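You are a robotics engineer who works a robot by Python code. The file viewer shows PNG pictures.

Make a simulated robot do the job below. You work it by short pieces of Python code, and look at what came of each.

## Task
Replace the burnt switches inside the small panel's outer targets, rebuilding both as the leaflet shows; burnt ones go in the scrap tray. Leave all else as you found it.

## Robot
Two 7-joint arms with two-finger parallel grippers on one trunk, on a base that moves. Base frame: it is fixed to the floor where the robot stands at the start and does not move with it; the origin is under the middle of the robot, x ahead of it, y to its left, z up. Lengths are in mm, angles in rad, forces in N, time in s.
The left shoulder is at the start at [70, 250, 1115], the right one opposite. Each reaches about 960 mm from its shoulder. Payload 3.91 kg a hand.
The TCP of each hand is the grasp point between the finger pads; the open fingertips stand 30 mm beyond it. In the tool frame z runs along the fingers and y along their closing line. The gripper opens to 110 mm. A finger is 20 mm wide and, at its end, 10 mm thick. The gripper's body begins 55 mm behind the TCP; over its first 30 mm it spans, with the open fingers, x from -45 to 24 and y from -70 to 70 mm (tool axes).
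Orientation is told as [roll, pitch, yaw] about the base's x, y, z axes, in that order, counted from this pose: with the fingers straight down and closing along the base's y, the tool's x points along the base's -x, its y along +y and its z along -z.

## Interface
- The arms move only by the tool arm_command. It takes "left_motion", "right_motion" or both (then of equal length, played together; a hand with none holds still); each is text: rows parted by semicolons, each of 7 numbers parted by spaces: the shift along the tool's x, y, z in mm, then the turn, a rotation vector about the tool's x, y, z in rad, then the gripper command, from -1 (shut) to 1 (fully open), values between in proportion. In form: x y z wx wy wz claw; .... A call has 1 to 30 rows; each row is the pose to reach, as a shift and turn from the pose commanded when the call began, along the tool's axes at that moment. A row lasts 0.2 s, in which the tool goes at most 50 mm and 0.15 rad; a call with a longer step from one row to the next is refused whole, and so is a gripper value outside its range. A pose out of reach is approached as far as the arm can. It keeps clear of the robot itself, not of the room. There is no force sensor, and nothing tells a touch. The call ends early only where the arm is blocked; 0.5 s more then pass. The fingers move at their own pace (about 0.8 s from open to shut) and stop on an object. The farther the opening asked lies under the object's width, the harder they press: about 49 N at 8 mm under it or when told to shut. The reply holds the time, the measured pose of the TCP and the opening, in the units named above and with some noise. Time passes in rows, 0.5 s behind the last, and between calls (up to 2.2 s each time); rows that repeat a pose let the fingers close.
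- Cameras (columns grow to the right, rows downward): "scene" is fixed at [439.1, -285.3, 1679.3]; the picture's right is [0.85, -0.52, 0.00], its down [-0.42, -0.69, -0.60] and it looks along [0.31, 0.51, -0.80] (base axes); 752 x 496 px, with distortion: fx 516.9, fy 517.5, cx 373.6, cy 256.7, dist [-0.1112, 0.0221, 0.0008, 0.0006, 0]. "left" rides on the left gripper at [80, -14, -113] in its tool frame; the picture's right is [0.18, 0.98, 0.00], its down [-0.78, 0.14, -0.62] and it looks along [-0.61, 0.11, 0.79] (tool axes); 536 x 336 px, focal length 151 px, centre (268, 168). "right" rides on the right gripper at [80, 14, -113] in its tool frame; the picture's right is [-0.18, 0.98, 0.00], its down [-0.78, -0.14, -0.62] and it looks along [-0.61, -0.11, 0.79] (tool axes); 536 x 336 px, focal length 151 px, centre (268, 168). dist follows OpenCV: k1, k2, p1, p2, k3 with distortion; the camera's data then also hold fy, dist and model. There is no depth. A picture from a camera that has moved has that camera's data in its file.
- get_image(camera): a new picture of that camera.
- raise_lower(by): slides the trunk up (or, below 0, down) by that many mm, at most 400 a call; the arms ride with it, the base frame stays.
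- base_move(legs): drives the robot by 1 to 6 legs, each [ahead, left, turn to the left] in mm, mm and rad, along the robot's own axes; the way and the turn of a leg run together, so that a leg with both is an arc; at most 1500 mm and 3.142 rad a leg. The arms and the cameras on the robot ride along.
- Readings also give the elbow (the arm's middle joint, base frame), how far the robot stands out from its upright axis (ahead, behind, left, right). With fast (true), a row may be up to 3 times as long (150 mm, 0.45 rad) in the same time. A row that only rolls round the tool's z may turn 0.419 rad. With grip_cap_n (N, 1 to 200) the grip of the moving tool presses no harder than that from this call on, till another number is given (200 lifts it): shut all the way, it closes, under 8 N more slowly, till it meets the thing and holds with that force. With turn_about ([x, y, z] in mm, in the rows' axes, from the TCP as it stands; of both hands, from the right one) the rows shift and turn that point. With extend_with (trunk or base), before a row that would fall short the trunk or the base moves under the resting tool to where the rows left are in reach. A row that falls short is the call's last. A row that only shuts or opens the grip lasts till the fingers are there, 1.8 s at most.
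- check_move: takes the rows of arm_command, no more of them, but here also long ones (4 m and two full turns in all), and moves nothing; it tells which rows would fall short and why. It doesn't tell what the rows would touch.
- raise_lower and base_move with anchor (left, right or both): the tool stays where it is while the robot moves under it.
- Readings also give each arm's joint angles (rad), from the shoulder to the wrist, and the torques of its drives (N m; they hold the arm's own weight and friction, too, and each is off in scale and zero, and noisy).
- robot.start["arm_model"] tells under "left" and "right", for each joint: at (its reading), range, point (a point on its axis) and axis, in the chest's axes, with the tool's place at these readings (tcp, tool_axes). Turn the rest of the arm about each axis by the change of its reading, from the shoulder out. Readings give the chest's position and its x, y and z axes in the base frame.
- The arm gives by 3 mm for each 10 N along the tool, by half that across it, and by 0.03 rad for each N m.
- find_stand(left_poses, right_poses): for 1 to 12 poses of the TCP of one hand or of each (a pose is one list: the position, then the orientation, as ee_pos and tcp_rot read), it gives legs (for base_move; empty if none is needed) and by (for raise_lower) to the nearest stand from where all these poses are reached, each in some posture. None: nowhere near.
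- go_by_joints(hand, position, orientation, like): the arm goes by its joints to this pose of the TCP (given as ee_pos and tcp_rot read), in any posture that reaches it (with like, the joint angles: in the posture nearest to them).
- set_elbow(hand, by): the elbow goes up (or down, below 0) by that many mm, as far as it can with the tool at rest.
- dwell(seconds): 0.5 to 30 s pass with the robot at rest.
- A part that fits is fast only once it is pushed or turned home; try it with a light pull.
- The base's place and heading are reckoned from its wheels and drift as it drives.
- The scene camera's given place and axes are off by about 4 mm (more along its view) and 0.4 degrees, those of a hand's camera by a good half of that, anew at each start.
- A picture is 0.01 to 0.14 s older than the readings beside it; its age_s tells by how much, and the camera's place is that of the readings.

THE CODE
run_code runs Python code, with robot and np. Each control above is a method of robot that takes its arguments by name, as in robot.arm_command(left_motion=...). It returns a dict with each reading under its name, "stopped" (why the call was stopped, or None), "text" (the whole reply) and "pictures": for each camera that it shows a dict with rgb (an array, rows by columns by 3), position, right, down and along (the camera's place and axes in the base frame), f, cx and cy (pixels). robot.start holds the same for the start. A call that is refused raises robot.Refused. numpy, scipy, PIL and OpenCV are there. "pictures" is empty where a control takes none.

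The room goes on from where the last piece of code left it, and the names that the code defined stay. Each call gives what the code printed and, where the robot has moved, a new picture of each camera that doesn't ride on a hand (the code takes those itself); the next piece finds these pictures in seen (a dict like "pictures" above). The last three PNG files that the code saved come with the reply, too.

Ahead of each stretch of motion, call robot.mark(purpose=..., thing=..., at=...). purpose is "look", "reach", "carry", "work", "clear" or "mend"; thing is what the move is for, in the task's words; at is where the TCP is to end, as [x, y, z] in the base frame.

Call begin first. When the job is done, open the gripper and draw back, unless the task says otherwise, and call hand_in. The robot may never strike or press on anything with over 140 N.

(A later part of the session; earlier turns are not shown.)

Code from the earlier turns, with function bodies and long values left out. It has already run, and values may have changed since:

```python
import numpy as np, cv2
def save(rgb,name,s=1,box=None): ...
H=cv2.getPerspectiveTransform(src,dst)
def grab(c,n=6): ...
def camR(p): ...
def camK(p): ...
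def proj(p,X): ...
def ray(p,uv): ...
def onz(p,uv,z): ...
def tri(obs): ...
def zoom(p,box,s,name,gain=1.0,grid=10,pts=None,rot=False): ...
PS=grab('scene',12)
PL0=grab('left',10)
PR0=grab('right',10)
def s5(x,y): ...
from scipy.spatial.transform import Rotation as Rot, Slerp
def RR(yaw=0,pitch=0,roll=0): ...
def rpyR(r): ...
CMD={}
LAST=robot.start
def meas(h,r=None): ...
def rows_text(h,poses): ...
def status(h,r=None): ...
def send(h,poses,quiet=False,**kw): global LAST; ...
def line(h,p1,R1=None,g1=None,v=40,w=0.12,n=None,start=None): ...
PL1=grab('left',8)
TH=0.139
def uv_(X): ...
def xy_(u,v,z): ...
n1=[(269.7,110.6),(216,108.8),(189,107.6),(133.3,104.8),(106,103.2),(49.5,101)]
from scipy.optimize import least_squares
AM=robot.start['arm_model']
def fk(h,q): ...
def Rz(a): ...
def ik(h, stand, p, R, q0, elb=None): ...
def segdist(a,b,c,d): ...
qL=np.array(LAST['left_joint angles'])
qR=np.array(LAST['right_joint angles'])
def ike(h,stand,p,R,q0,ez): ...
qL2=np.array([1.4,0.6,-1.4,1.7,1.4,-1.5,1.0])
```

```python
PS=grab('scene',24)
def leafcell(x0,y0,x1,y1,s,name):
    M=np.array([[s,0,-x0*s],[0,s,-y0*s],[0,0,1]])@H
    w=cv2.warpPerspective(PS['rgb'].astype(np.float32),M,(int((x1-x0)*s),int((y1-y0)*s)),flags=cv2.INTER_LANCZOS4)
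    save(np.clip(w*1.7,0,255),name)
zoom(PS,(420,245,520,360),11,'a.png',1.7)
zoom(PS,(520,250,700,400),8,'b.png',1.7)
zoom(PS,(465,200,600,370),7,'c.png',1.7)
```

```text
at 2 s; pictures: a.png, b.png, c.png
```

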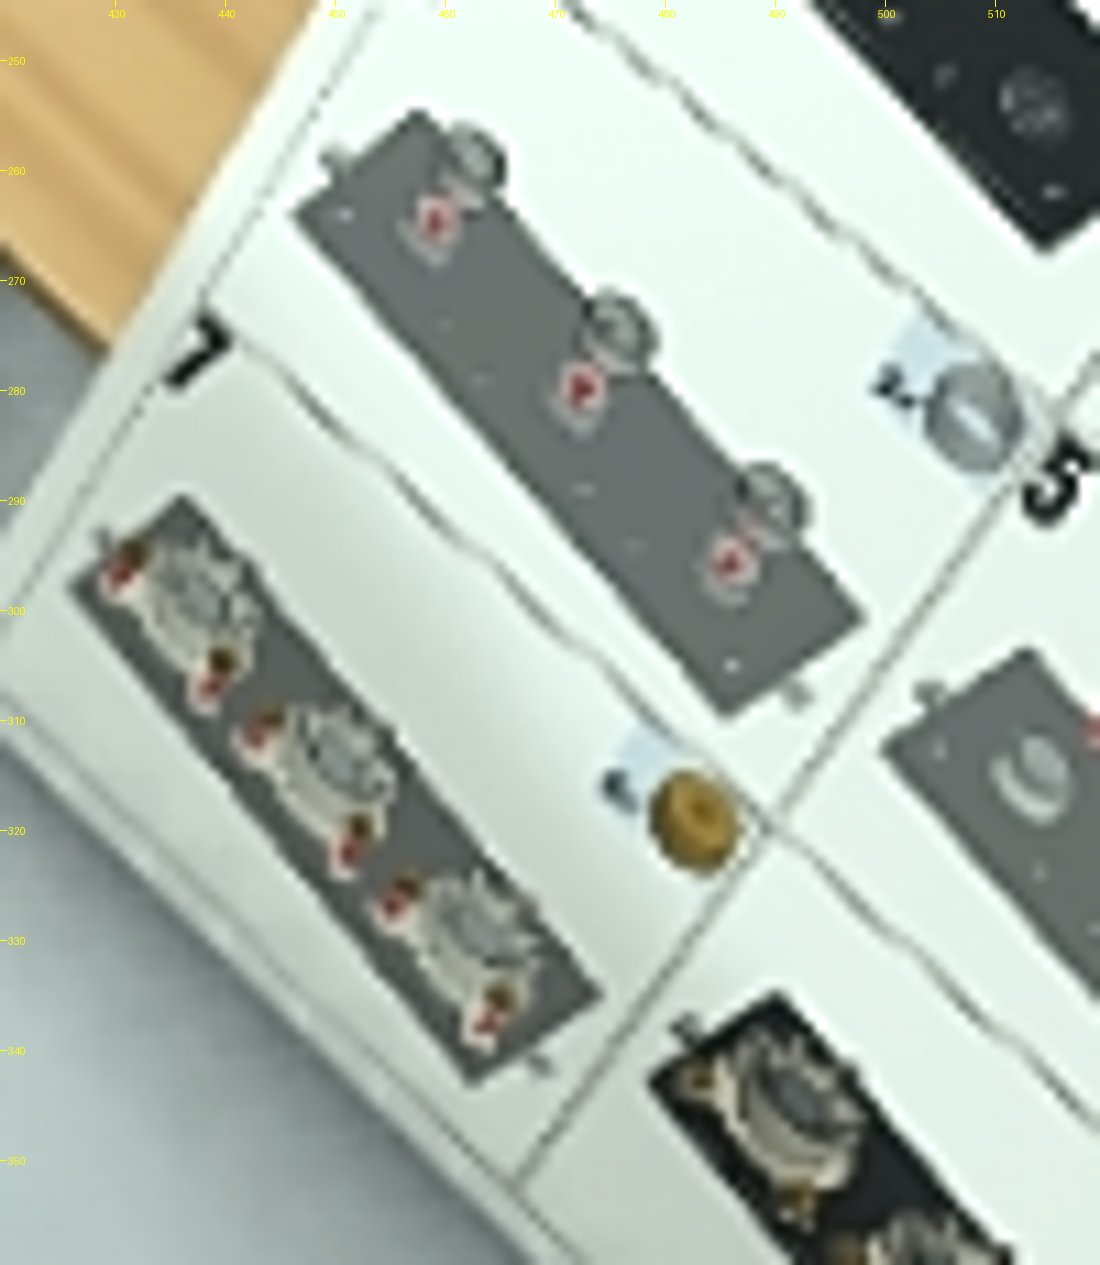

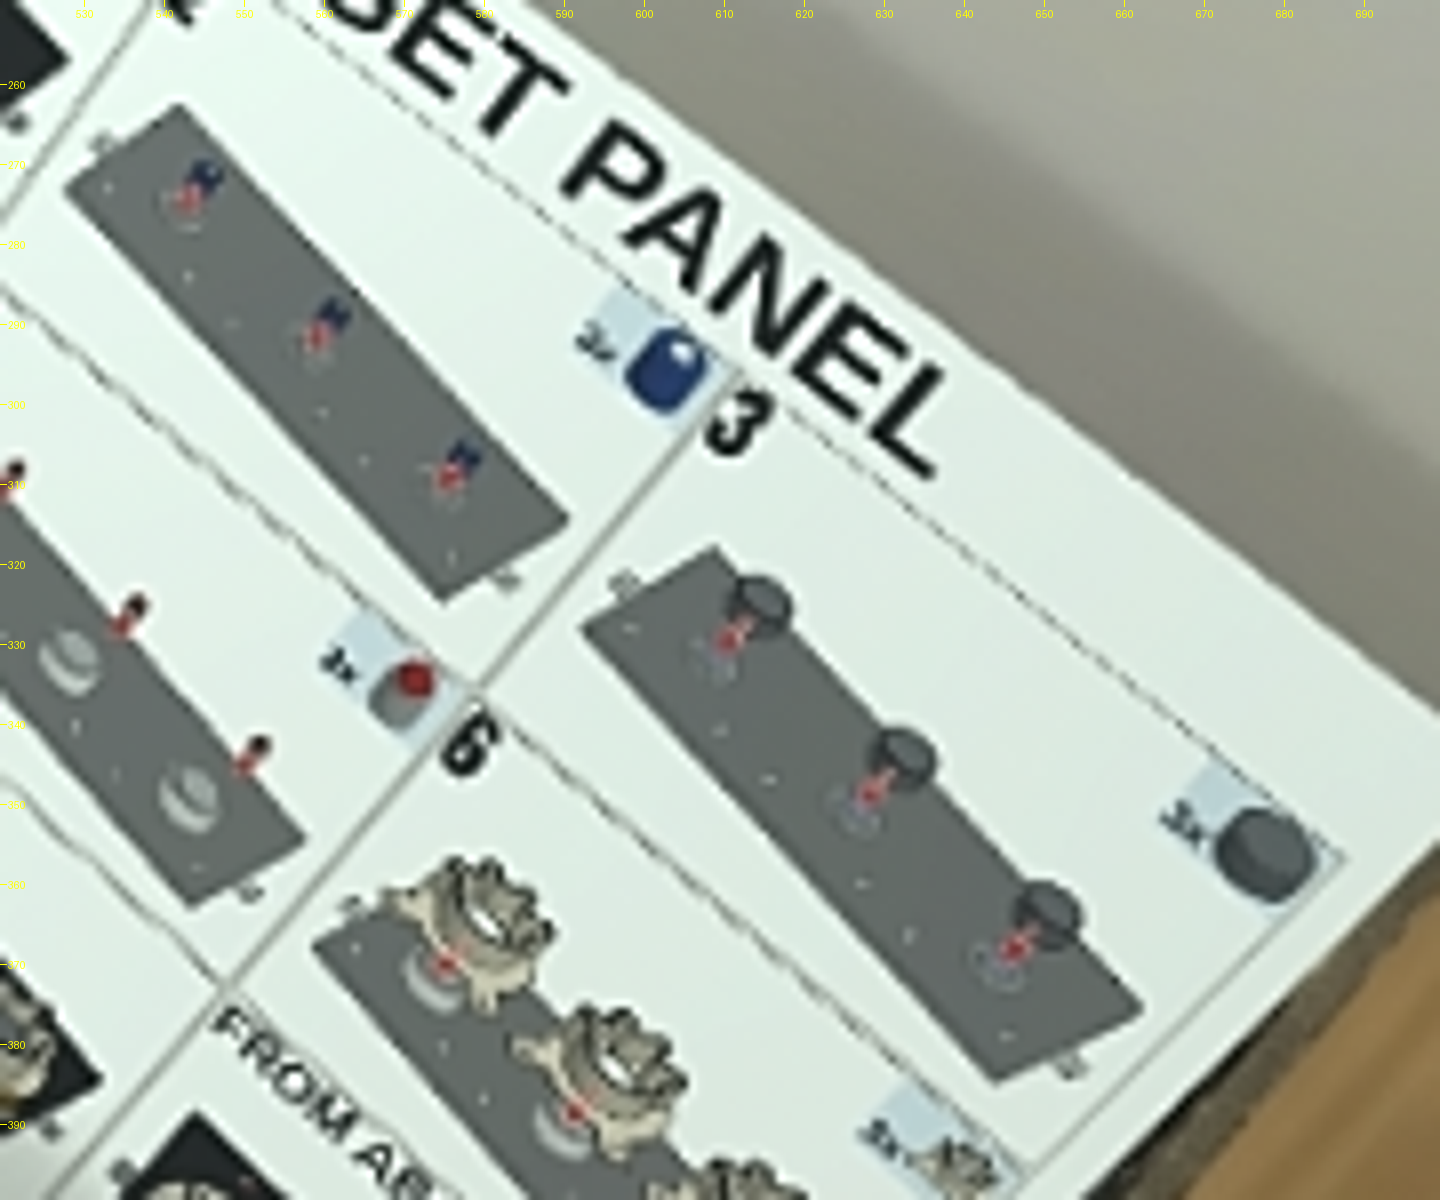

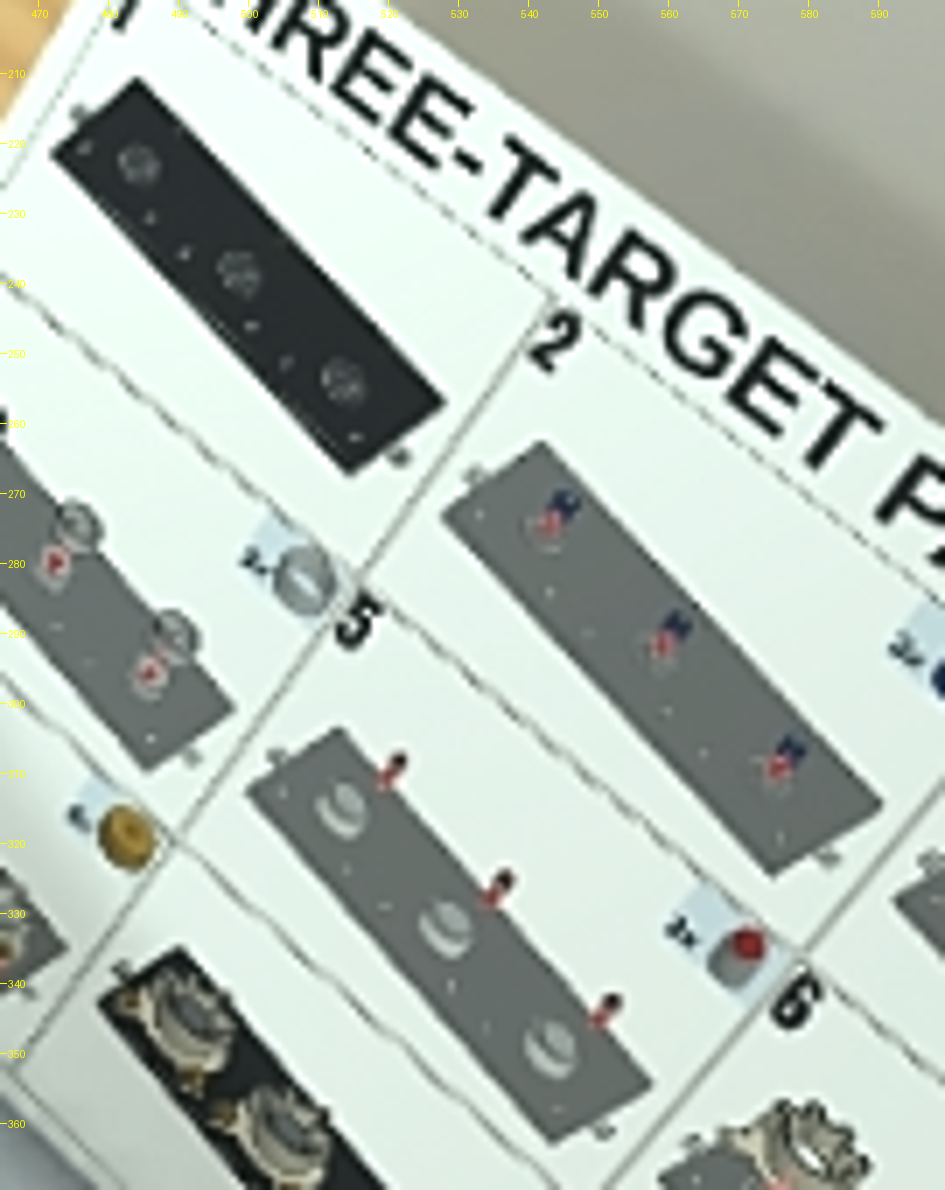

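```python
robot.mark(purpose='reach',thing='small panel',at=[741,934,1155])
LAST=robot.raise_lower(by=125);print(LAST['text'])
x0,y0,h0=LAST['robot x, y, heading']
tgt=xy_(360,140,0)[:2];th=0.289-h0
d=Rz(-h0)[:2,:2]@(tgt-np.array([x0,y0]))
M=np.array([[np.sin(th),-(1-np.cos(th))],[1-np.cos(th),np.sin(th)]])/th
a,l=np.linalg.solve(M,d);print(a,l,th)
LAST=robot.base_move(legs=[[float(a),float(l),float(th)]]);print(LAST['text'])
PL2=grab('left',6);PR2=grab('right',6)
zoom(PL2,(0,0,536,336),2,'left.png',1.2,grid=20)
zoom(PR2,(0,0,536,336),3,'right.png',1.2,grid=20)
```

```text
time_s: 4.5
left_ee_pos: [599.3, 601.1, 1155.7]
left_tcp_rot: [-0.001, 0.001, 0.0]
left_finger_gap: 60.1
left_joint angles: [-0.688, 2.149, 0.443, 1.299, 2.086, -1.395, 0.0]
left_joint torques: [21.48, 21.42, 7.06, -5.43, -0.09, -0.04, 0.06]
left_elbow: [226.4, 579.2, 1402.3]
right_ee_pos: [423.0, 30.9, 1199.5]
right_tcp_rot: [-0.001, 0.004, 0.0]
right_finger_gap: 110.2
right_joint angles: [1.587, 0.202, -1.169, 1.936, -1.405, 1.941, -1.375]
right_joint torques: [23.63, 0.3, 4.44, -1.42, -0.19, -0.09, 0.11]
right_elbow: [465.8, -313.7, 1251.5]
trunk travel left (down, up): [-675.0, 265.0]
robot x, y, heading: [2.1, 2.7, -0.003]
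stands out: [644.0, 290.0, 665.0, 383.0]
chest position: [5.6, 2.5, 1239.9]
chest axes: [[1.0, 0.0, -0.0041], [0.0, 1.0, -0.0021], [0.0041, 0.0021, 1.0]]
359.3691266254483 136.67074893595534 0.292
time_s: 7.8
left_ee_pos: [742.3, 934.7, 1156.3]
left_tcp_rot: [0.001, -0.002, 0.287]
left_finger_gap: 60.1
left_joint angles: [-0.684, 2.149, 0.443, 1.299, 2.086, -1.396, 0.0]
left_joint torques: [21.0, 20.6, 6.92, -5.38, -0.17, 0.11, 0.06]
left_elbow: [389.0, 809.4, 1403.8]
right_ee_pos: [735.7, 338.0, 1198.2]
right_tcp_rot: [-0.004, 0.001, 0.287]
right_finger_gap: 110.2
right_joint angles: [1.588, 0.202, -1.169, 1.934, -1.405, 1.943, -1.377]
right_joint torques: [23.01, 1.0, 4.34, -1.27, -0.26, -0.24, 0.03]
right_elbow: [874.0, 21.1, 1254.7]
trunk travel left (down, up): [-675.0, 265.0]
robot x, y, heading: [337.1, 188.4, 0.289]
stands out: [643.0, 290.0, 665.0, 383.0]
chest position: [341.4, 193.4, 1240.3]
chest axes: [[0.9591, 0.2829, -0.0037], [-0.2829, 0.9592, -0.0018], [0.0031, 0.0028, 1.0]]
at 8 s; pictures: scene, left.png, right.png
```

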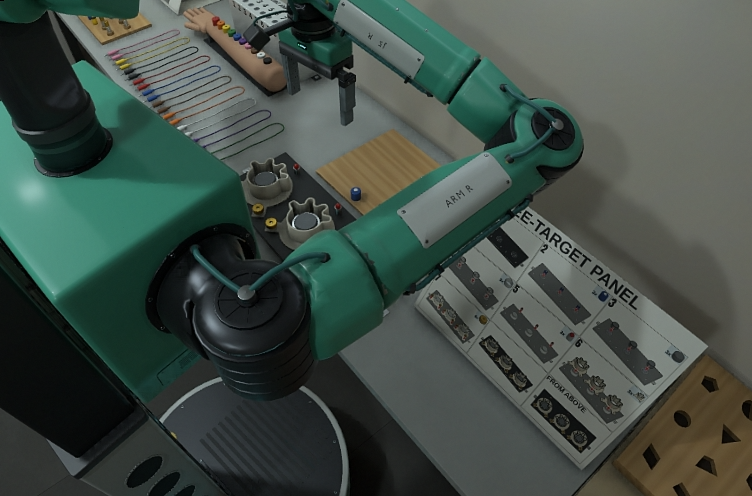

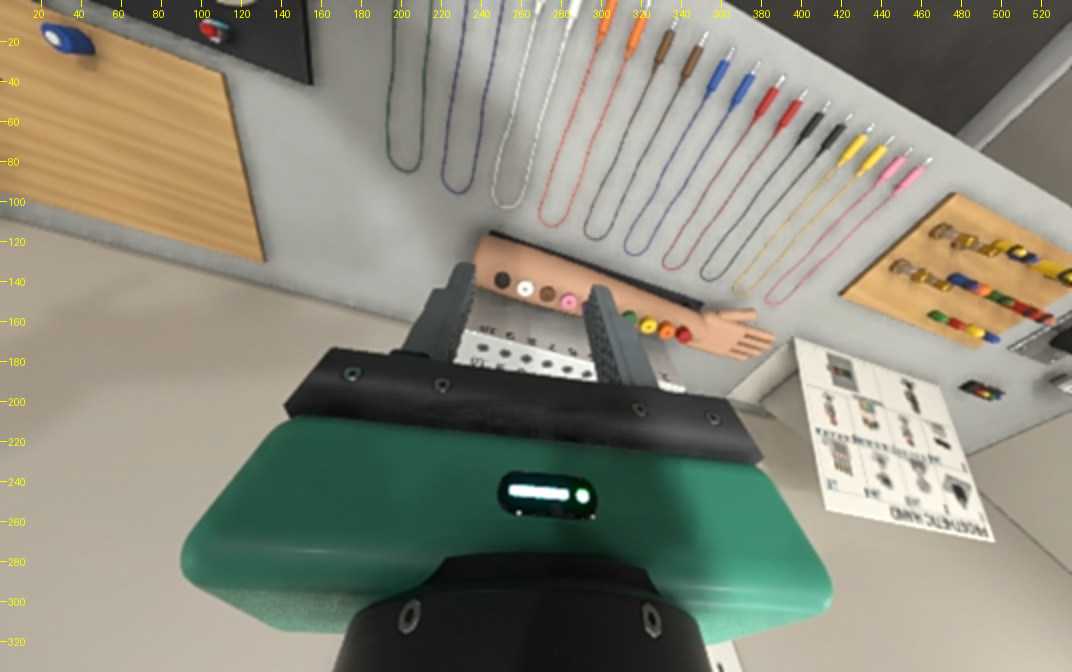

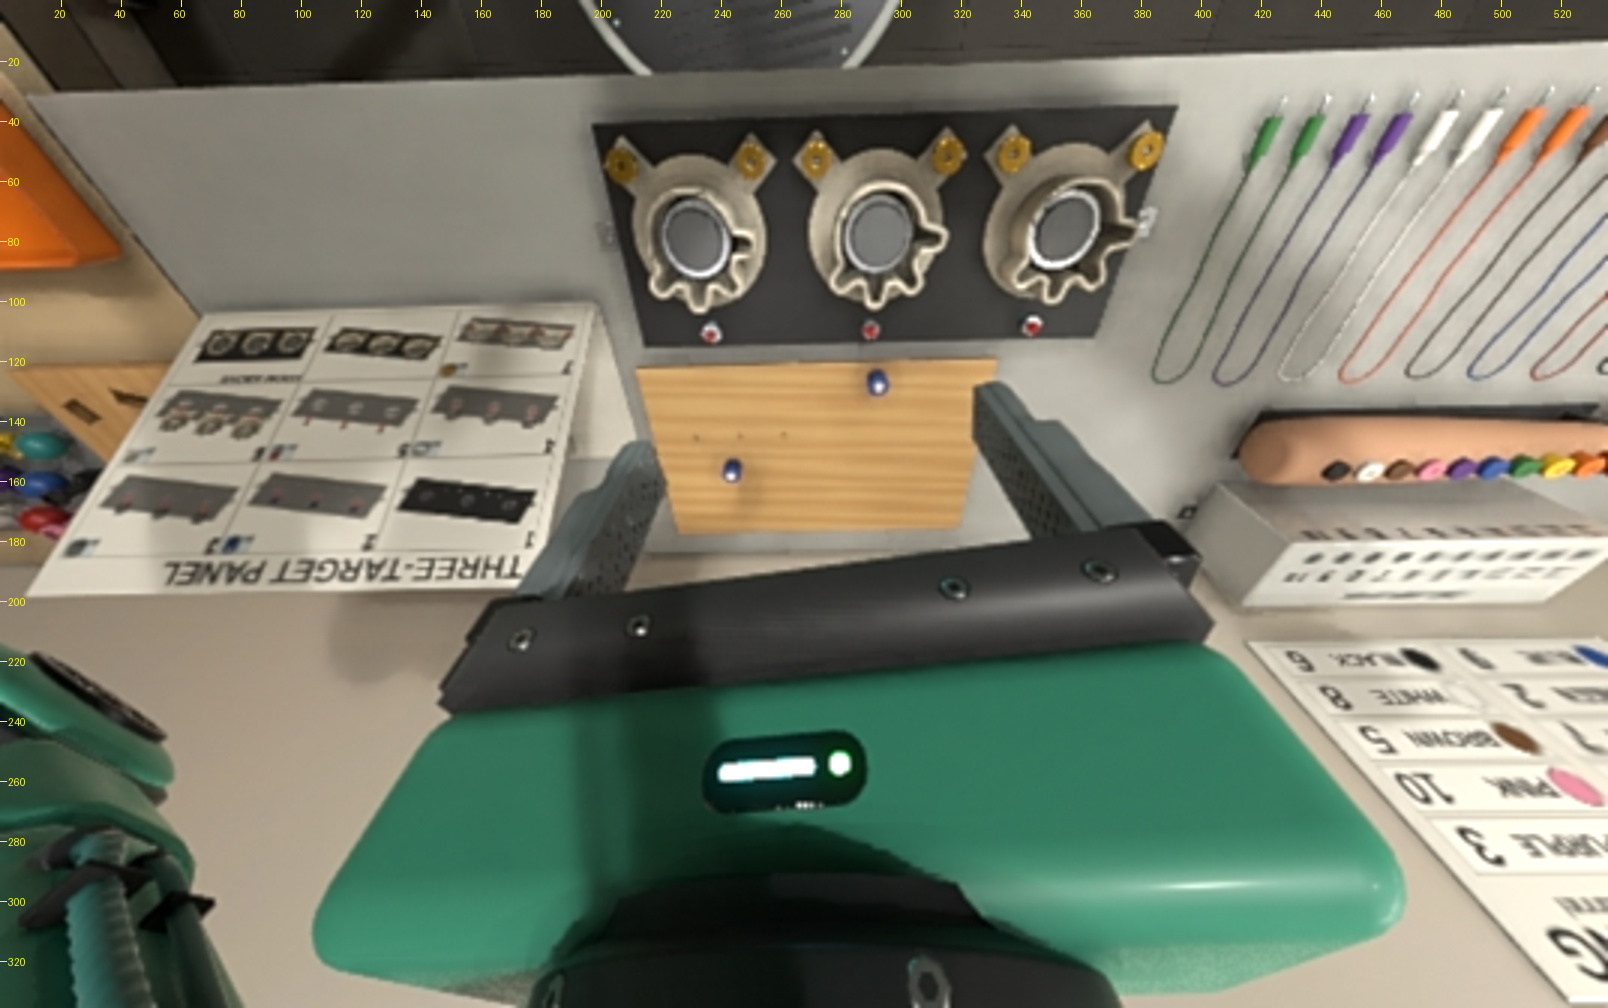

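```python
def blob(p,uv,r=10,kind='gold'):
    rgb=np.asarray(p['rgb'],float);u0,v0=int(round(uv[0])),int(round(uv[1]))
    sub=rgb[max(v0-r,0):v0+r+1,max(u0-r,0):u0+r+1]
    R_,G_,B_=sub[...,0],sub[...,1],sub[...,2]
    if kind=='gold': s=(R_-B_)/(R_+20)>0.42
    if kind=='red': s=(R_-G_)/(R_+20)>0.35
    if kind=='blue': s=(B_-R_)/(B_+20)>0.25
    s=cv2.morphologyEx(s.astype(np.uint8),cv2.MORPH_CLOSE,np.ones((5,5),np.uint8))
    yy,xx=np.nonzero(s);return np.array([xx.mean()+max(u0-r,0),yy.mean()+max(v0-r,0)])
n2=[blob(PR2,u,9) for u in [(381.8,50),(337.3,51.3),(315.3,52),(271.7,53),(250,53.7),(206.7,54.7)]]
print(np.array(n2))
for z in (825,830,835): 
    X=uv_(onz(PR2,n2,z));print(z,X.tolist().__repr__()[:0],X[:,:2].round(1).tolist())
for z in (825,830,835):
    X=uv_(onz(PL1,n1,z));print('L1',z,X[:,:2].round(1).tolist())
def stand_now():
    c=uv_(np.array(LAST['chest position']))[0];ax=LAST['chest axes'][0]
    return (c[0],c[1],np.arctan2(ax[1],ax[0])-TH,c[2])
ST=stand_now();print(ST)
np.set_printoptions(precision=2)
for yaw in (0,-0.8,-1.57):
    q,e,pts=ike('left',ST,(684,516,950),RR(yaw),qL2,1250);print(yaw,q,e,pts[3])
np.set_printoptions(precision=1)
zoom(PR2,(190,20,400,180),7,'right.png',1.2)
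```

```text
[[381.4  49.8]
 [337.6  50.8]
 [315.7  51.5]
 [271.8  52.9]
 [249.8  53.3]
 [206.5  54.9]]
825  [[701.6, 521.3], [700.2, 410.6], [700.0, 355.2], [699.2, 242.8], [698.4, 186.2], [698.1, 73.9]]
830  [[701.5, 518.4], [700.1, 408.8], [699.9, 354.0], [699.2, 242.8], [698.3, 186.7], [698.1, 75.6]]
835  [[701.4, 515.4], [700.1, 407.0], [699.8, 352.7], [699.1, 242.7], [698.3, 187.2], [698.0, 77.2]]
L1 825 [[693.6, 515.0], [694.3, 404.8], [694.1, 350.1], [693.0, 239.2], [692.0, 186.0], [692.2, 76.3]]
L1 830 [[692.0, 514.9], [692.7, 406.4], [692.5, 352.5], [691.4, 243.4], [690.5, 191.1], [690.6, 83.0]]
L1 835 [[690.5, 514.8], [691.2, 408.0], [691.0, 355.0], [689.9, 247.6], [688.9, 196.1], [689.1, 89.8]]
(np.float64(364.90332922516507), np.float64(144.2327297127485), np.float64(0.14783025775923037), np.float64(1240.3))
0 [ 1.7   1.29 -2.08  2.37  1.32 -1.28  0.96] 5.587015018311785e-05 [ 464.13  793.37 1249.9 ]
-0.8 [ 1.7   1.29 -2.08  2.37  1.32 -1.28  0.16] 6.841034236792221e-05 [ 464.16  793.37 1249.91]
-1.57 [ 1.71  1.29 -2.08  2.37  1.32 -1.28 -0.61] 8.92680120458239e-05 [ 464.2   793.36 1249.91]
at 8 s; pictures: right.png
```

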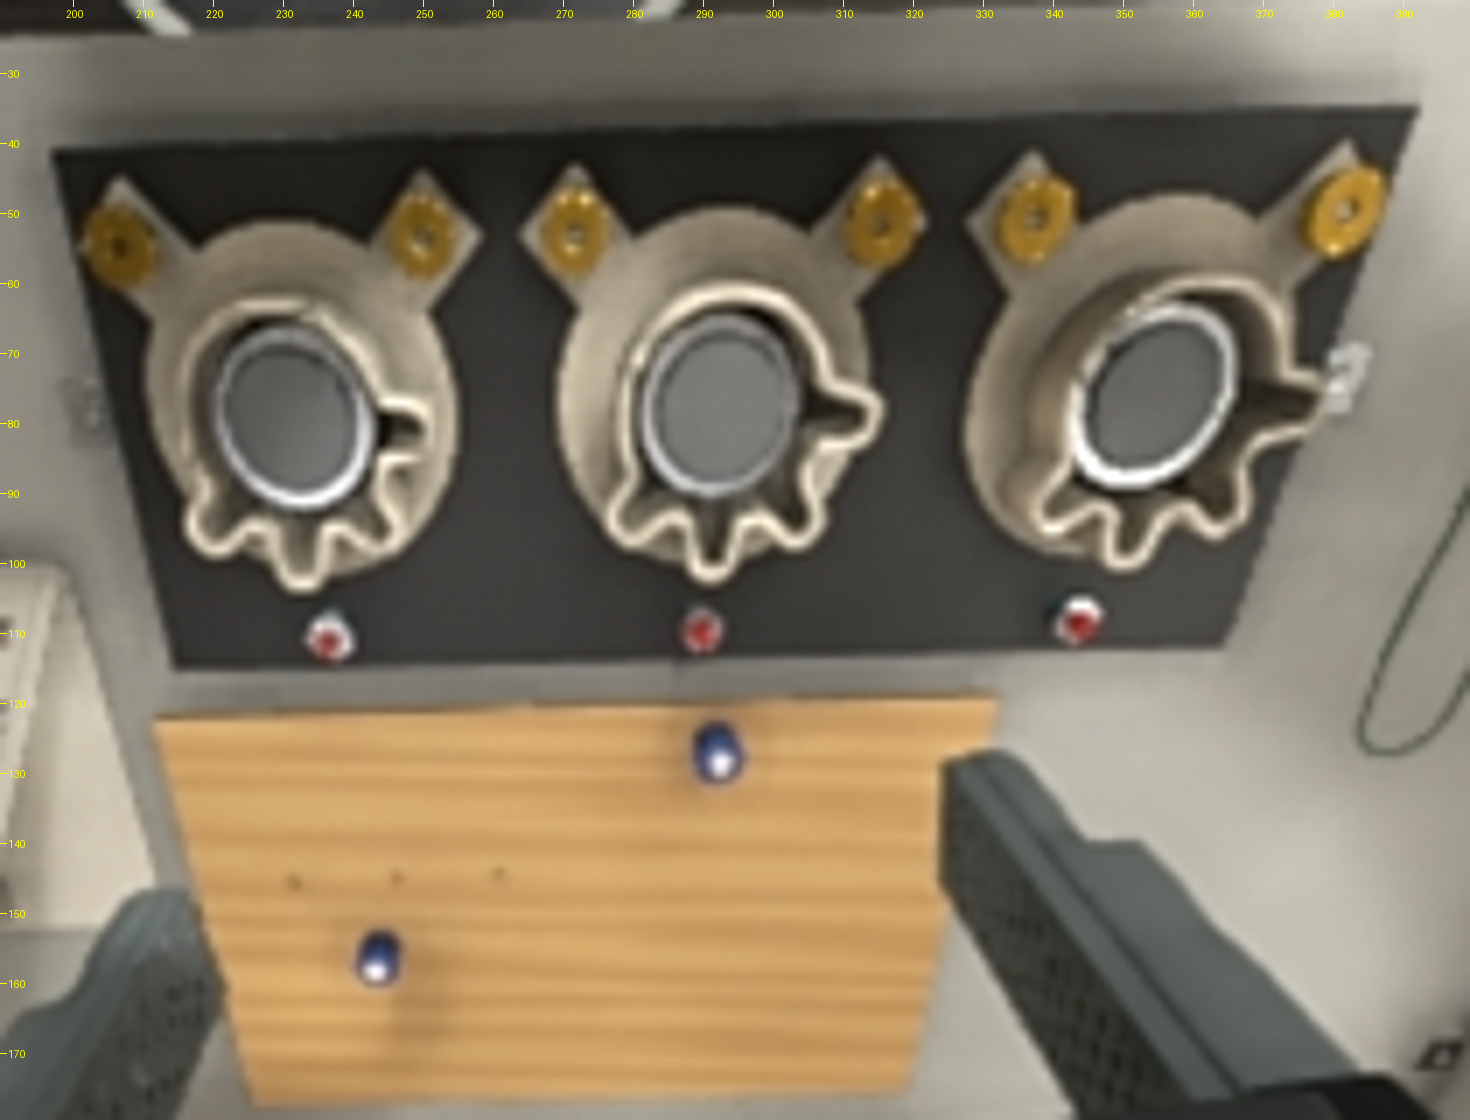

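```python
def RT(yaw=0,pitch=0,roll=0): return Rz(TH)@RR(yaw,pitch,roll)
q,e,pts=ike('left',ST,(695,516,990),RR(-0.4),qL2,1270);print(q.tolist(),e)
P=xy_(695,516,990)
robot.mark(purpose='reach',thing='left target, outer nut',at=P.tolist())
LAST=robot.go_by_joints(hand='left',position=P.tolist(),orientation=[0,0,TH-0.4],like=[float(x) for x in q])
CMD['left']=dict(p=P,R=RT(-0.4),g=60.)
status('left')
def grabh(h,n=8):
    rs=[robot.get_image(camera=h) for i in range(n)]
    ps=[r['pictures'][h] for r in rs]
    p=dict(ps[-1]); p['rgb']=np.mean([q['rgb'].astype(float) for q in ps],0)
    for k in ['position','right','down','along']:
        p[k]=np.mean([np.array(q[k],float) for q in ps],0)
    p['keys']=list(rs[-1].keys())
    if h+'_ee_pos' in rs[-1]:
        p['tp']=np.mean([r[h+'_ee_pos'] for r in rs],0);p['tR']=Rot.from_matrix([rpyR(r[h+'_tcp_rot']) for r in rs]).mean().as_matrix()
        p['sd']=np.std([r[h+'_ee_pos'] for r in rs],0)
        p['gap']=np.mean([r[h+'_finger_gap'] for r in rs])
    p['psd']=np.std([q['position'] for q in ps],0)
    p['cmd']=dict(CMD[h]);p['hand']=h
    return p
A1=grabh('left');print({k:v for k,v in A1.items() if k!='rgb'})
zoom(A1,(0,0,536,336),3,'left.png',1.2,grid=20)
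```

```text
[1.8596825456950792, 1.2819100479279844, -2.106595527182361, 2.368669381595012, 1.4449571223184587, -1.3323334630381283, 0.5315397269036732] 7.857402867226893e-05
left t 13.9 pos [617.3 607.4 990.8] rot [-0.001, 0.0, -0.258] err [0.5 0.1 0.8] rerr(mrad) [-1.   0.3  3. ] gap 60.1 stopped None
   q [1.759, 1.302, -1.991, 2.375, 1.429, -1.368, 0.534] tq [13.87, -0.21, 6.28, 2.18, 0.08, 0.02, -0.01] elbow [345.5, 847.5, 1258.9]
{'position': array([ 534.4,  613.7, 1101.7]), 'right': array([ 0.1,  1. , -0. ]), 'down': array([ 0.8, -0.1,  0.6]), 'along': array([ 0.6, -0. , -0.8]), 'f': 151.2, 'cx': 268.0, 'cy': 168.0, 'age_s': 0.023, 'keys': ['stopped', 'text', 'taken', 'pictures'], 'psd': array([0., 0., 0.]), 'cmd': {'p': array([616.8, 607.3, 990. ]), 'R': array([[-1. ,  0.3,  0. ],
       [ 0.3,  1. ,  0. ],
       [ 0. ,  0. , -1. ]]), 'g': 60.0}, 'hand': 'left'}
at 14 s; pictures: scene, left.png
```

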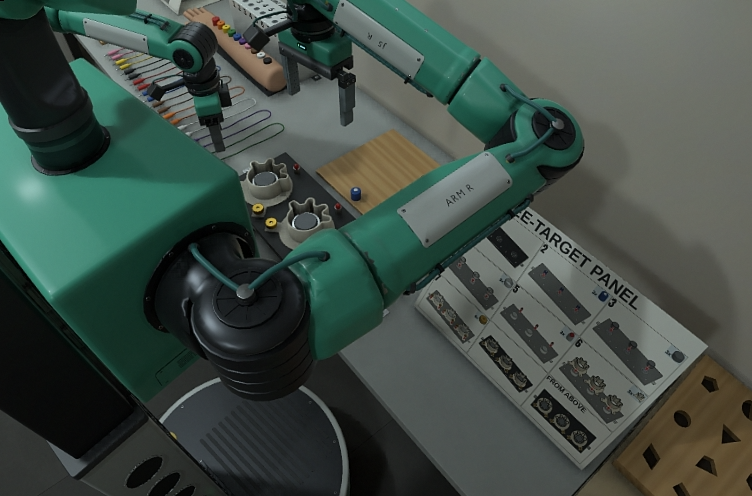

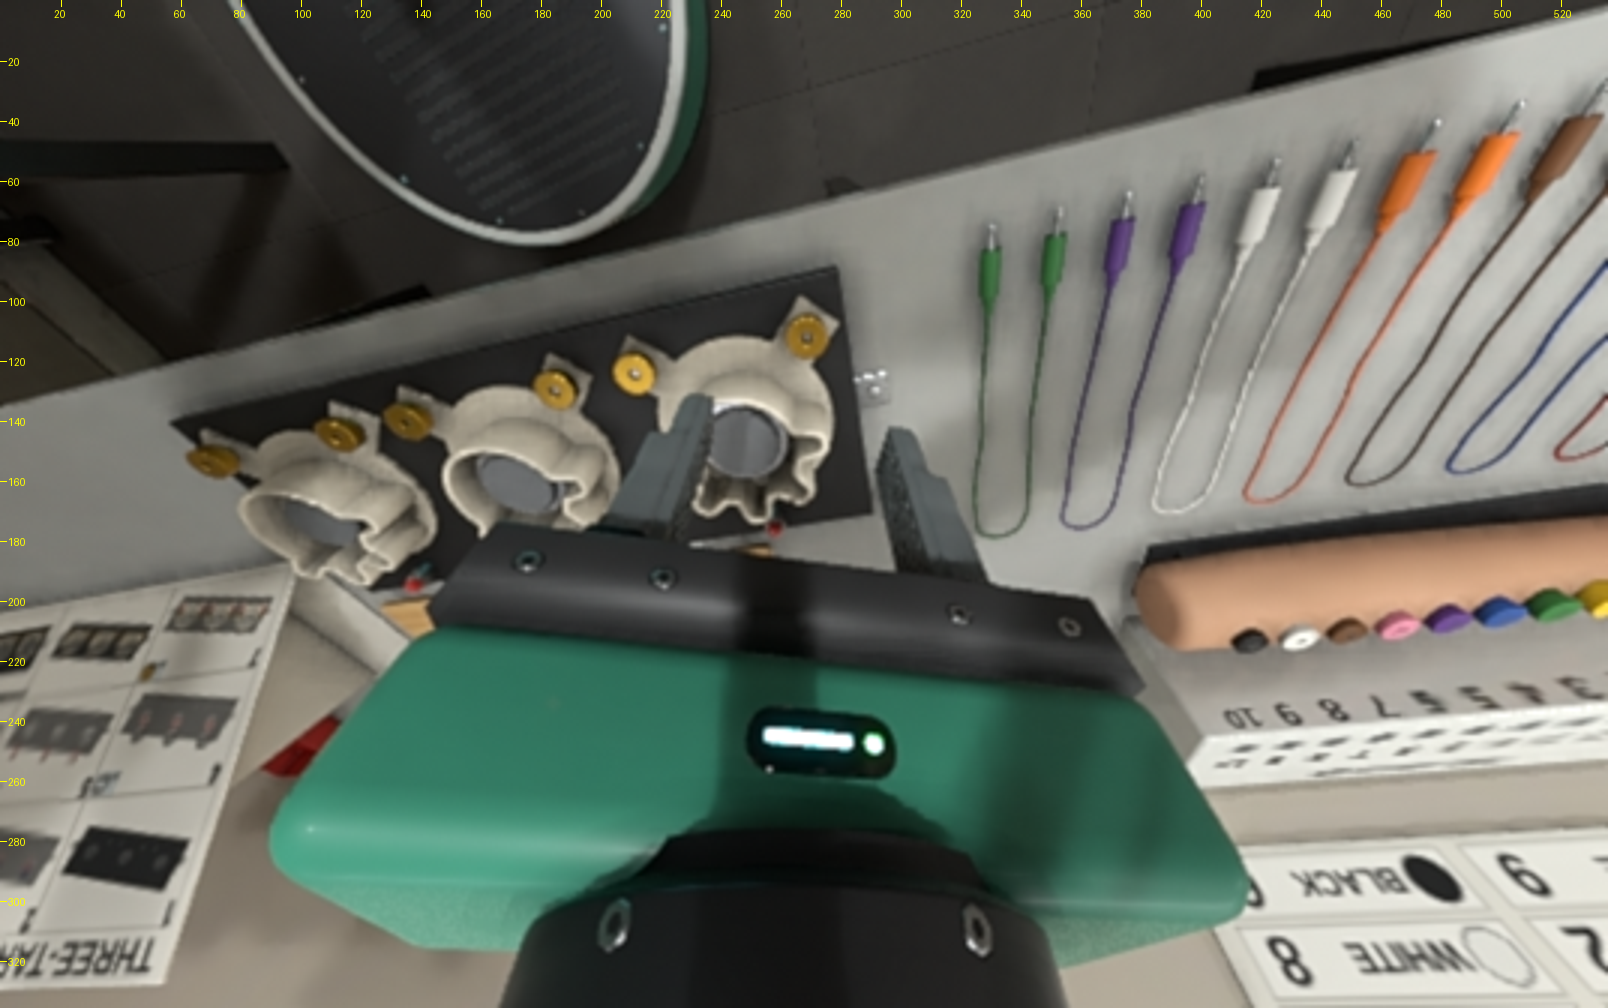

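```python
np.set_printoptions(precision=2)
def mount(p,pos,rot):
    R=rpyR(rot);return R.T@(np.array(p['position'])-np.array(pos)),R.T@camR(p).T
L_=[(PL0,[438.8,559.9,1040.6],[-0.001,0.002,0]),(PL1,[599.5,600.2,1031.9],[-0.001,-0.001,0]),(PL2,[742.3,934.7,1156.3],[0.001,-0.002,0.287]),(A1,[617.3,607.4,990.8],[-0.001,0,-0.258])]
Rm0=mount(*L_[0])[1]
for a in L_:
    t,Rm=mount(*a);print(t,1000*Rot.from_matrix(Rm@Rm0.T).as_rotvec())
r=robot.get_image(camera='left');print(r['text'],r['taken'],r['pictures']['left']['position'].tolist(),r['pictures']['left']['along'].tolist())
for a in [(PR0,[423.2,30.5,1074.3],[-0.001,0.004,0]),(PR2,[735.7,338.0,1198.2],[-0.004,0.001,0.287])]:
    print(mount(*a))
print(Rm0.tolist())
print(LAST.keys())
import os;print(os.listdir('.'))
np.set_printoptions(precision=1)
zoom(A1,(180,80,310,190),10,'left.png',1.2)
```

```text
[  81.13  -13.71 -113.22] [0. 0. 0.]
[  81.19  -15.31 -112.27] [-1.7  -1.99  0.67]
[  80.21  -16.29 -113.28] [-1.51  1.03  1.08]
[  81.76  -15.17 -110.88] [-0.5  -2.87 -0.06]
taken  [534.4, 613.7, 1101.7] [0.615, -0.0494, -0.787]
(array([  79.95,   13.59, -113.29]), array([[-0.18, -0.77, -0.61],
       [ 0.98, -0.14, -0.11],
       [-0.  , -0.62,  0.79]]))
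(array([  80.93,   13.28, -114.87]), array([[-0.18, -0.78, -0.61],
       [ 0.98, -0.14, -0.11],
       [-0.  , -0.61,  0.79]]))
[[0.17819229123989824, -0.7760557807284054, -0.6049668854910163], [0.9839956816678932, 0.14058393570430958, 0.10949271884844515], [7.616832309985379e-05, -0.6147955613209254, 0.78868651058483]]
dict_keys(['stopped', 'text', 'time_s', 'left_ee_pos', 'left_tcp_rot', 'left_finger_gap', 'left_joint angles', 'left_joint torques', 'left_elbow', 'right_ee_pos', 'right_tcp_rot', 'right_finger_gap', 'right_joint angles', 'right_joint torques', 'right_elbow', 'trunk travel left (down, up)', 'robot x, y, heading', 'stands out', 'chest position', 'chest axes', 'pictures'])
['now.json', '.link', 'leaf.png', '.new', 'a.png', '.mark', 'c.png', 'sc.png', '.shown', 'right2.png', 'printed.txt', 'panel.png', 'left.png', 'pics', 'b.png', 'right.png']
at 14 s; pictures: left.png
```

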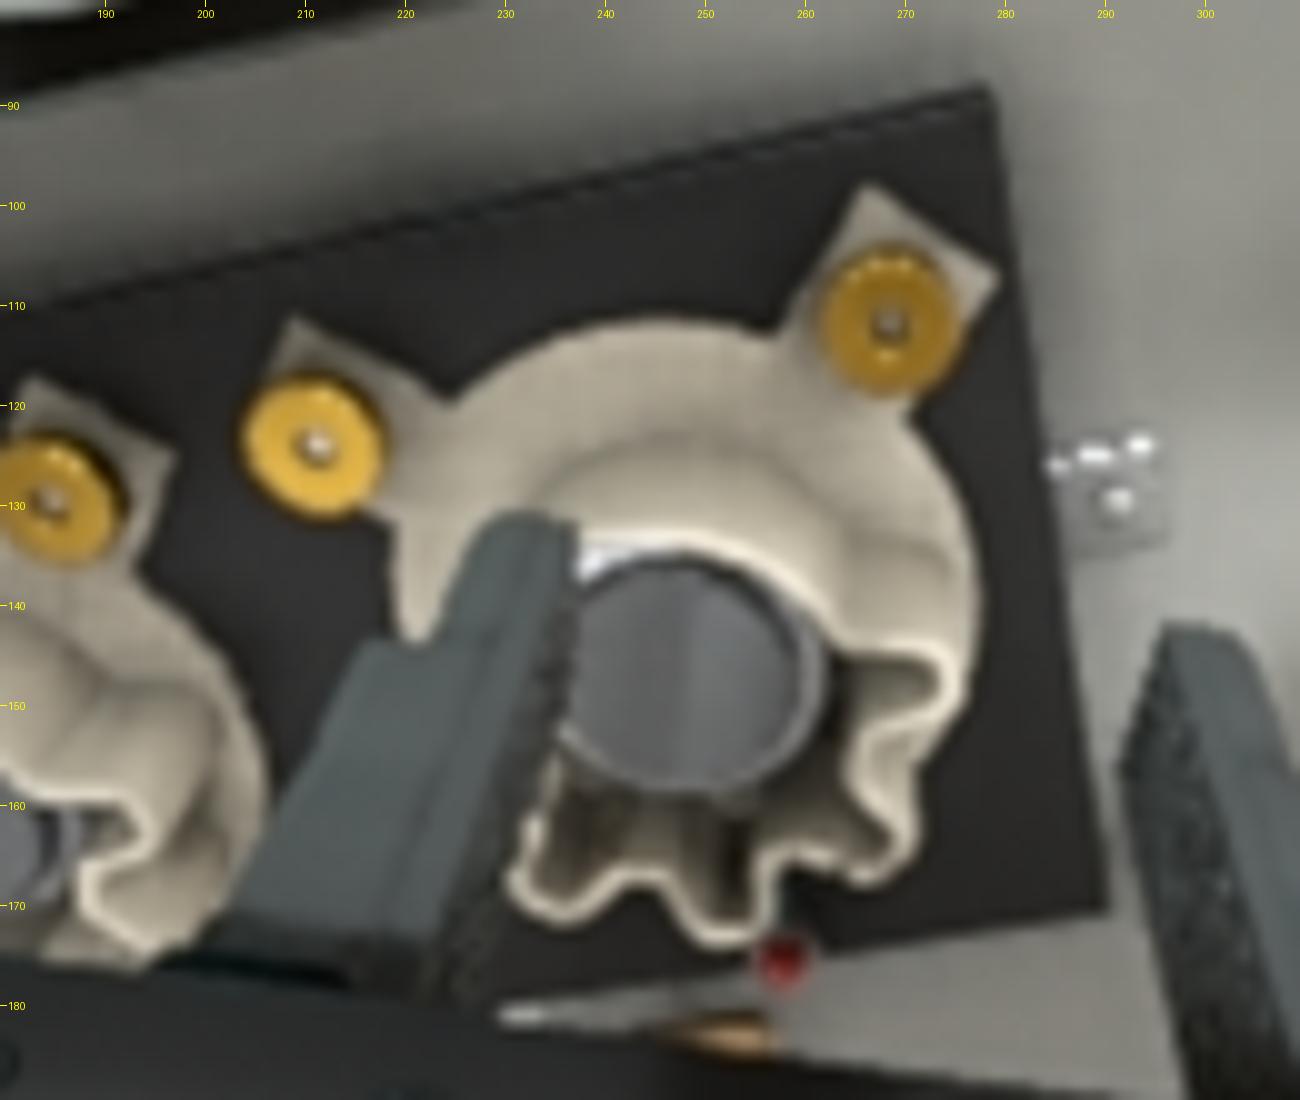

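```python
MT={'left':(np.array([80.9,-14.6,-112.8]),Rm0.copy()),'right':(np.array([80.4,13.8,-113.5]),mount(PR0,[423.2,30.5,1074.3],[-0.001,0.004,0])[1])}
def toolcam(h):
    t,Rm=MT[h];return dict(position=t,right=Rm[:,0],down=Rm[:,1],along=Rm[:,2],f=151.2,cx=268.,cy=168.)
def onx(p,uv,x):
    v=ray(p,uv);o=np.array(p['position']);return o+v*((x-o[0])/v[:,0])[:,None]
TC=toolcam('left')
print(onx(TC,[(237,131.5),(229,130.7),(222,143.5),(215,143.5),(202,170),(222,173),(296,141.8),(303,142.7)],10))
print(onx(TC,[(291.5,156)],-10))
print('nut',uv_(onz(A1,[(268.4,111.9),(261.5,112),(275.5,112),(211.2,124),(185,129.7)],832)))
print('flange',uv_(onz(A1,[(246,111.2),(277.5,142),(219,137),(266,97.5),(279.5,107)],818)))
print('wall foot',uv_(onz(A1,[(247,122.5)],820)))
print('wall top',uv_(onz(A1,[(247,133.3),(274,148),(252,173.5)],865)))
zoom(A1,(190,120,340,200),9,'left.png',1.8)
```

```text
[[ 10.  -34.3  33.5]
 [ 10.  -42.2  32.3]
 [ 10.  -42.9   5.3]
 [ 10.  -48.4   3.5]
 [ 10.  -47.2 -32.9]
 [ 10.  -33.8 -33.3]
 [ 10.   28.7  32.3]
 [ 10.   36.7  32.9]]
[[-10.   29.7  34.8]]
nut [[698.6 515.5 832. ]
 [696.1 503.6 832. ]
 [701.5 527.6 832. ]
 [697.3 407.7 832. ]
 [696.9 354.3 832. ]]
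flange [[692.8 474.5 818. ]
 [767.9 519.9 818. ]
 [730.7 404.5 818. ]
 [677.9 515.8 818. ]
 [698.8 536.1 818. ]]
wall foot [[713.  470.4 820. ]]
wall top [[715.2 474.9 865. ]
 [753.  513.9 865. ]
 [802.3 458.3 865. ]]
at 14 s; pictures: left.png
```

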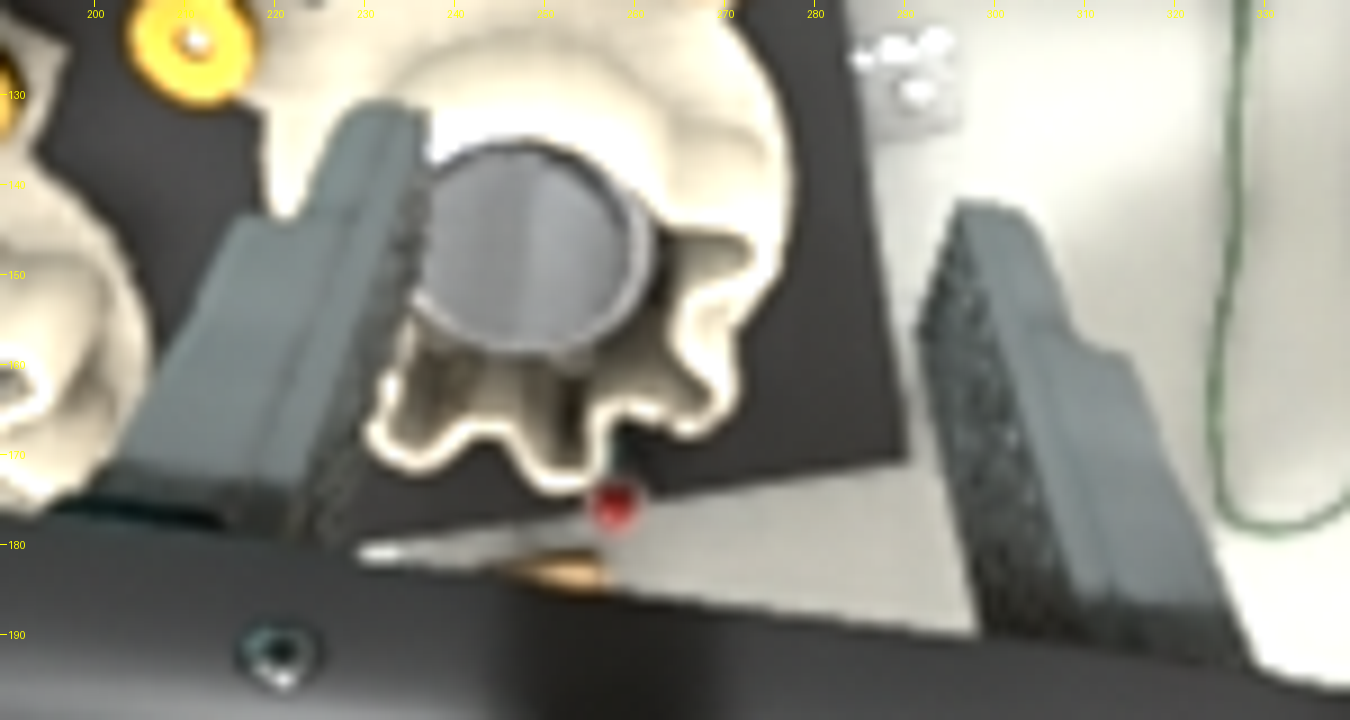

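```python
robot.mark(purpose='reach',thing='left target, outer nut',at=xy_(697,517,900).tolist())
send('left',line('left',xy_(697,517,950),RT(-1.7),45))
A2=grabh('left')
send('left',line('left',xy_(697,517,905),RT(-3.1),34))
A3=grabh('left')
zoom(A2,(100,0,436,210),4,'a.png',1.2,grid=20)
zoom(A3,(100,0,436,210),4,'b.png',1.2,grid=20)
```

```text
left t 17.0 pos [617.1 609.5 951.2] rot [-0.004, 0.003, -1.555] err [-1.5  0.9  1.2] rerr(mrad) [2.9 4.  6. ] gap 44.9 stopped None
   q [1.662, 1.274, -2.033, 2.34, 1.319, -1.29, -0.747] tq [14.5, 0.32, 6.62, 2.95, 0.01, 0.09, -0.01] elbow [359.1, 848.1, 1254.1]
left t 20.6 pos [618.4 608.6 903. ] rot [0.003, -0.001, -2.96] err [-0.2  0.  -2. ] rerr(mrad) [-3.1  0.4  1. ] gap 33.6 stopped None
   q [1.635, 1.222, -2.154, 2.288, 1.225, -1.168, -2.115] tq [14.11, 0.65, 6.34, 4.33, -0.09, 0.14, 0.05] elbow [374.5, 845.4, 1249.7]
at 21 s; pictures: scene, a.png, b.png
```

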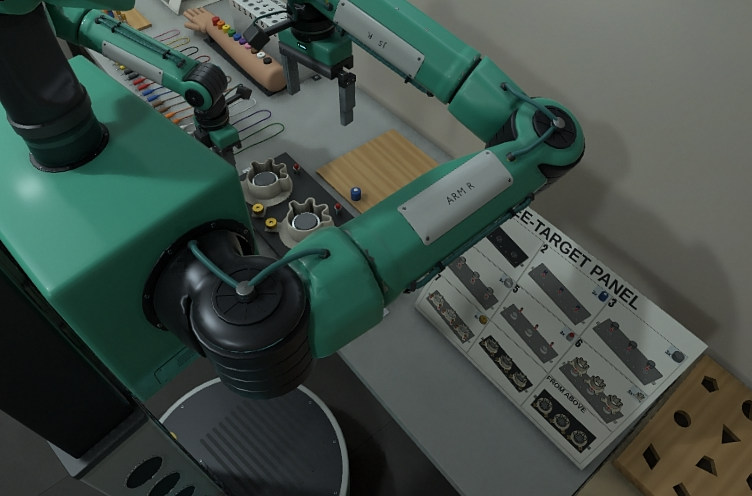

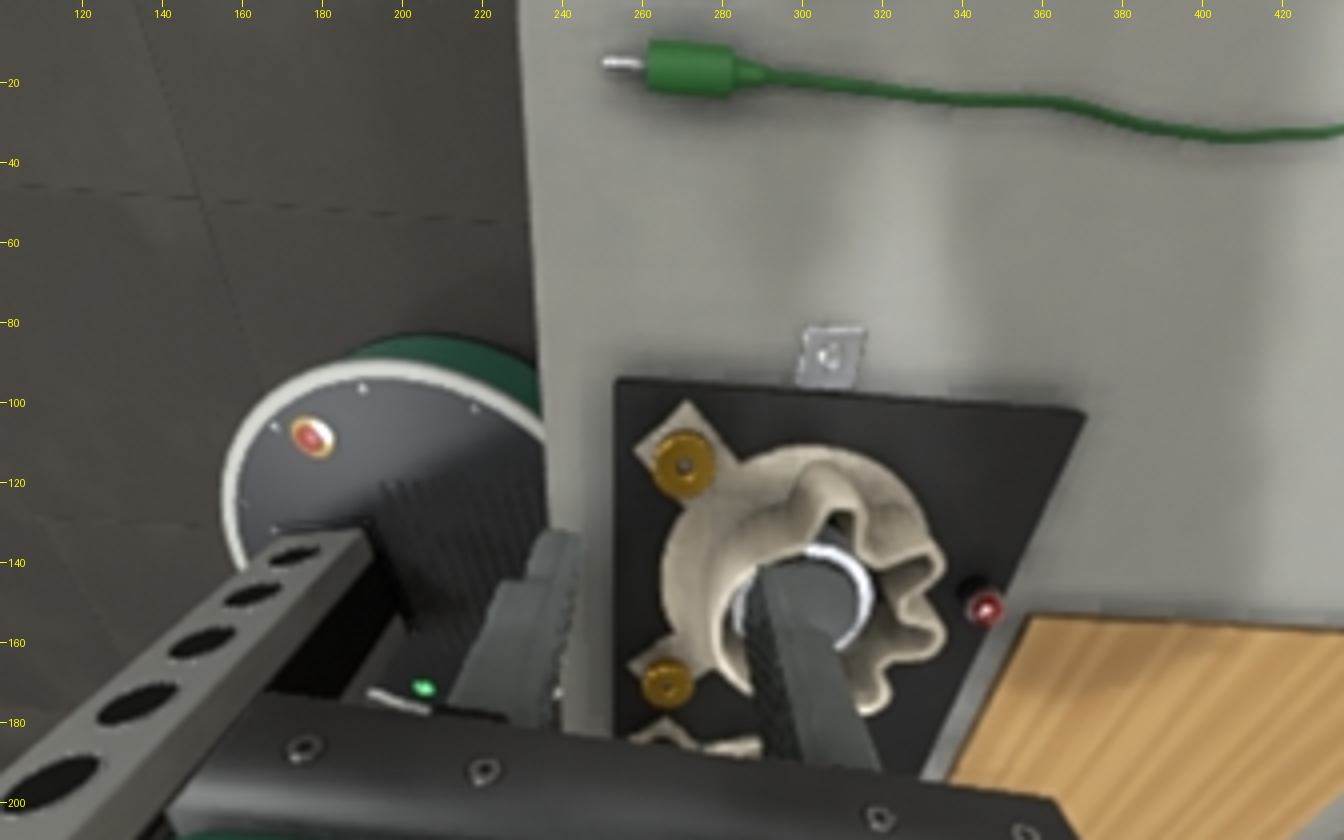

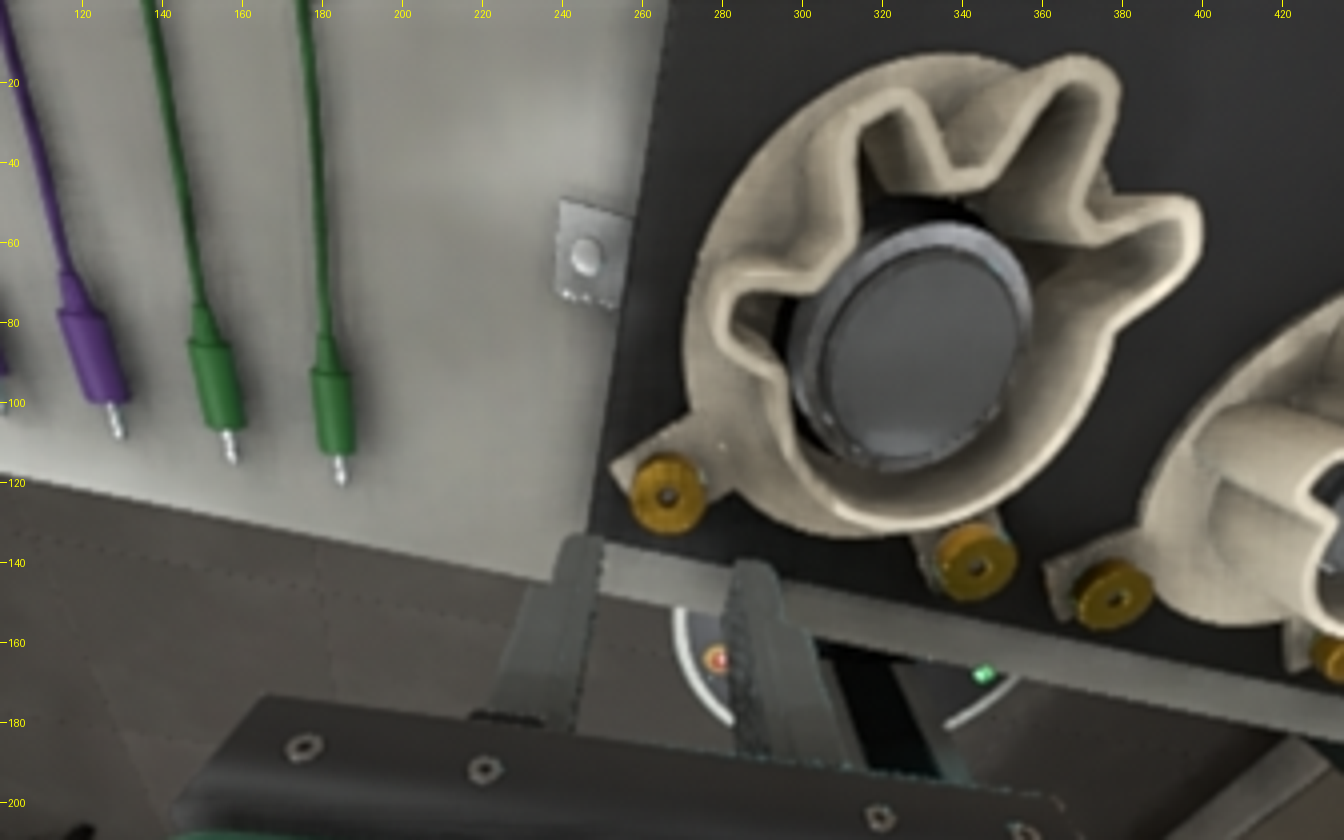

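```python
zoom(A2,(240,70,380,190),10,'a.png',1.3)
zoom(A3,(230,40,400,170),8,'b.png',1.3)
zoom(A3,(268,0,536,220),5,'c.png',1.3)
```

```text
at 21 s; pictures: a.png, b.png, c.png
```

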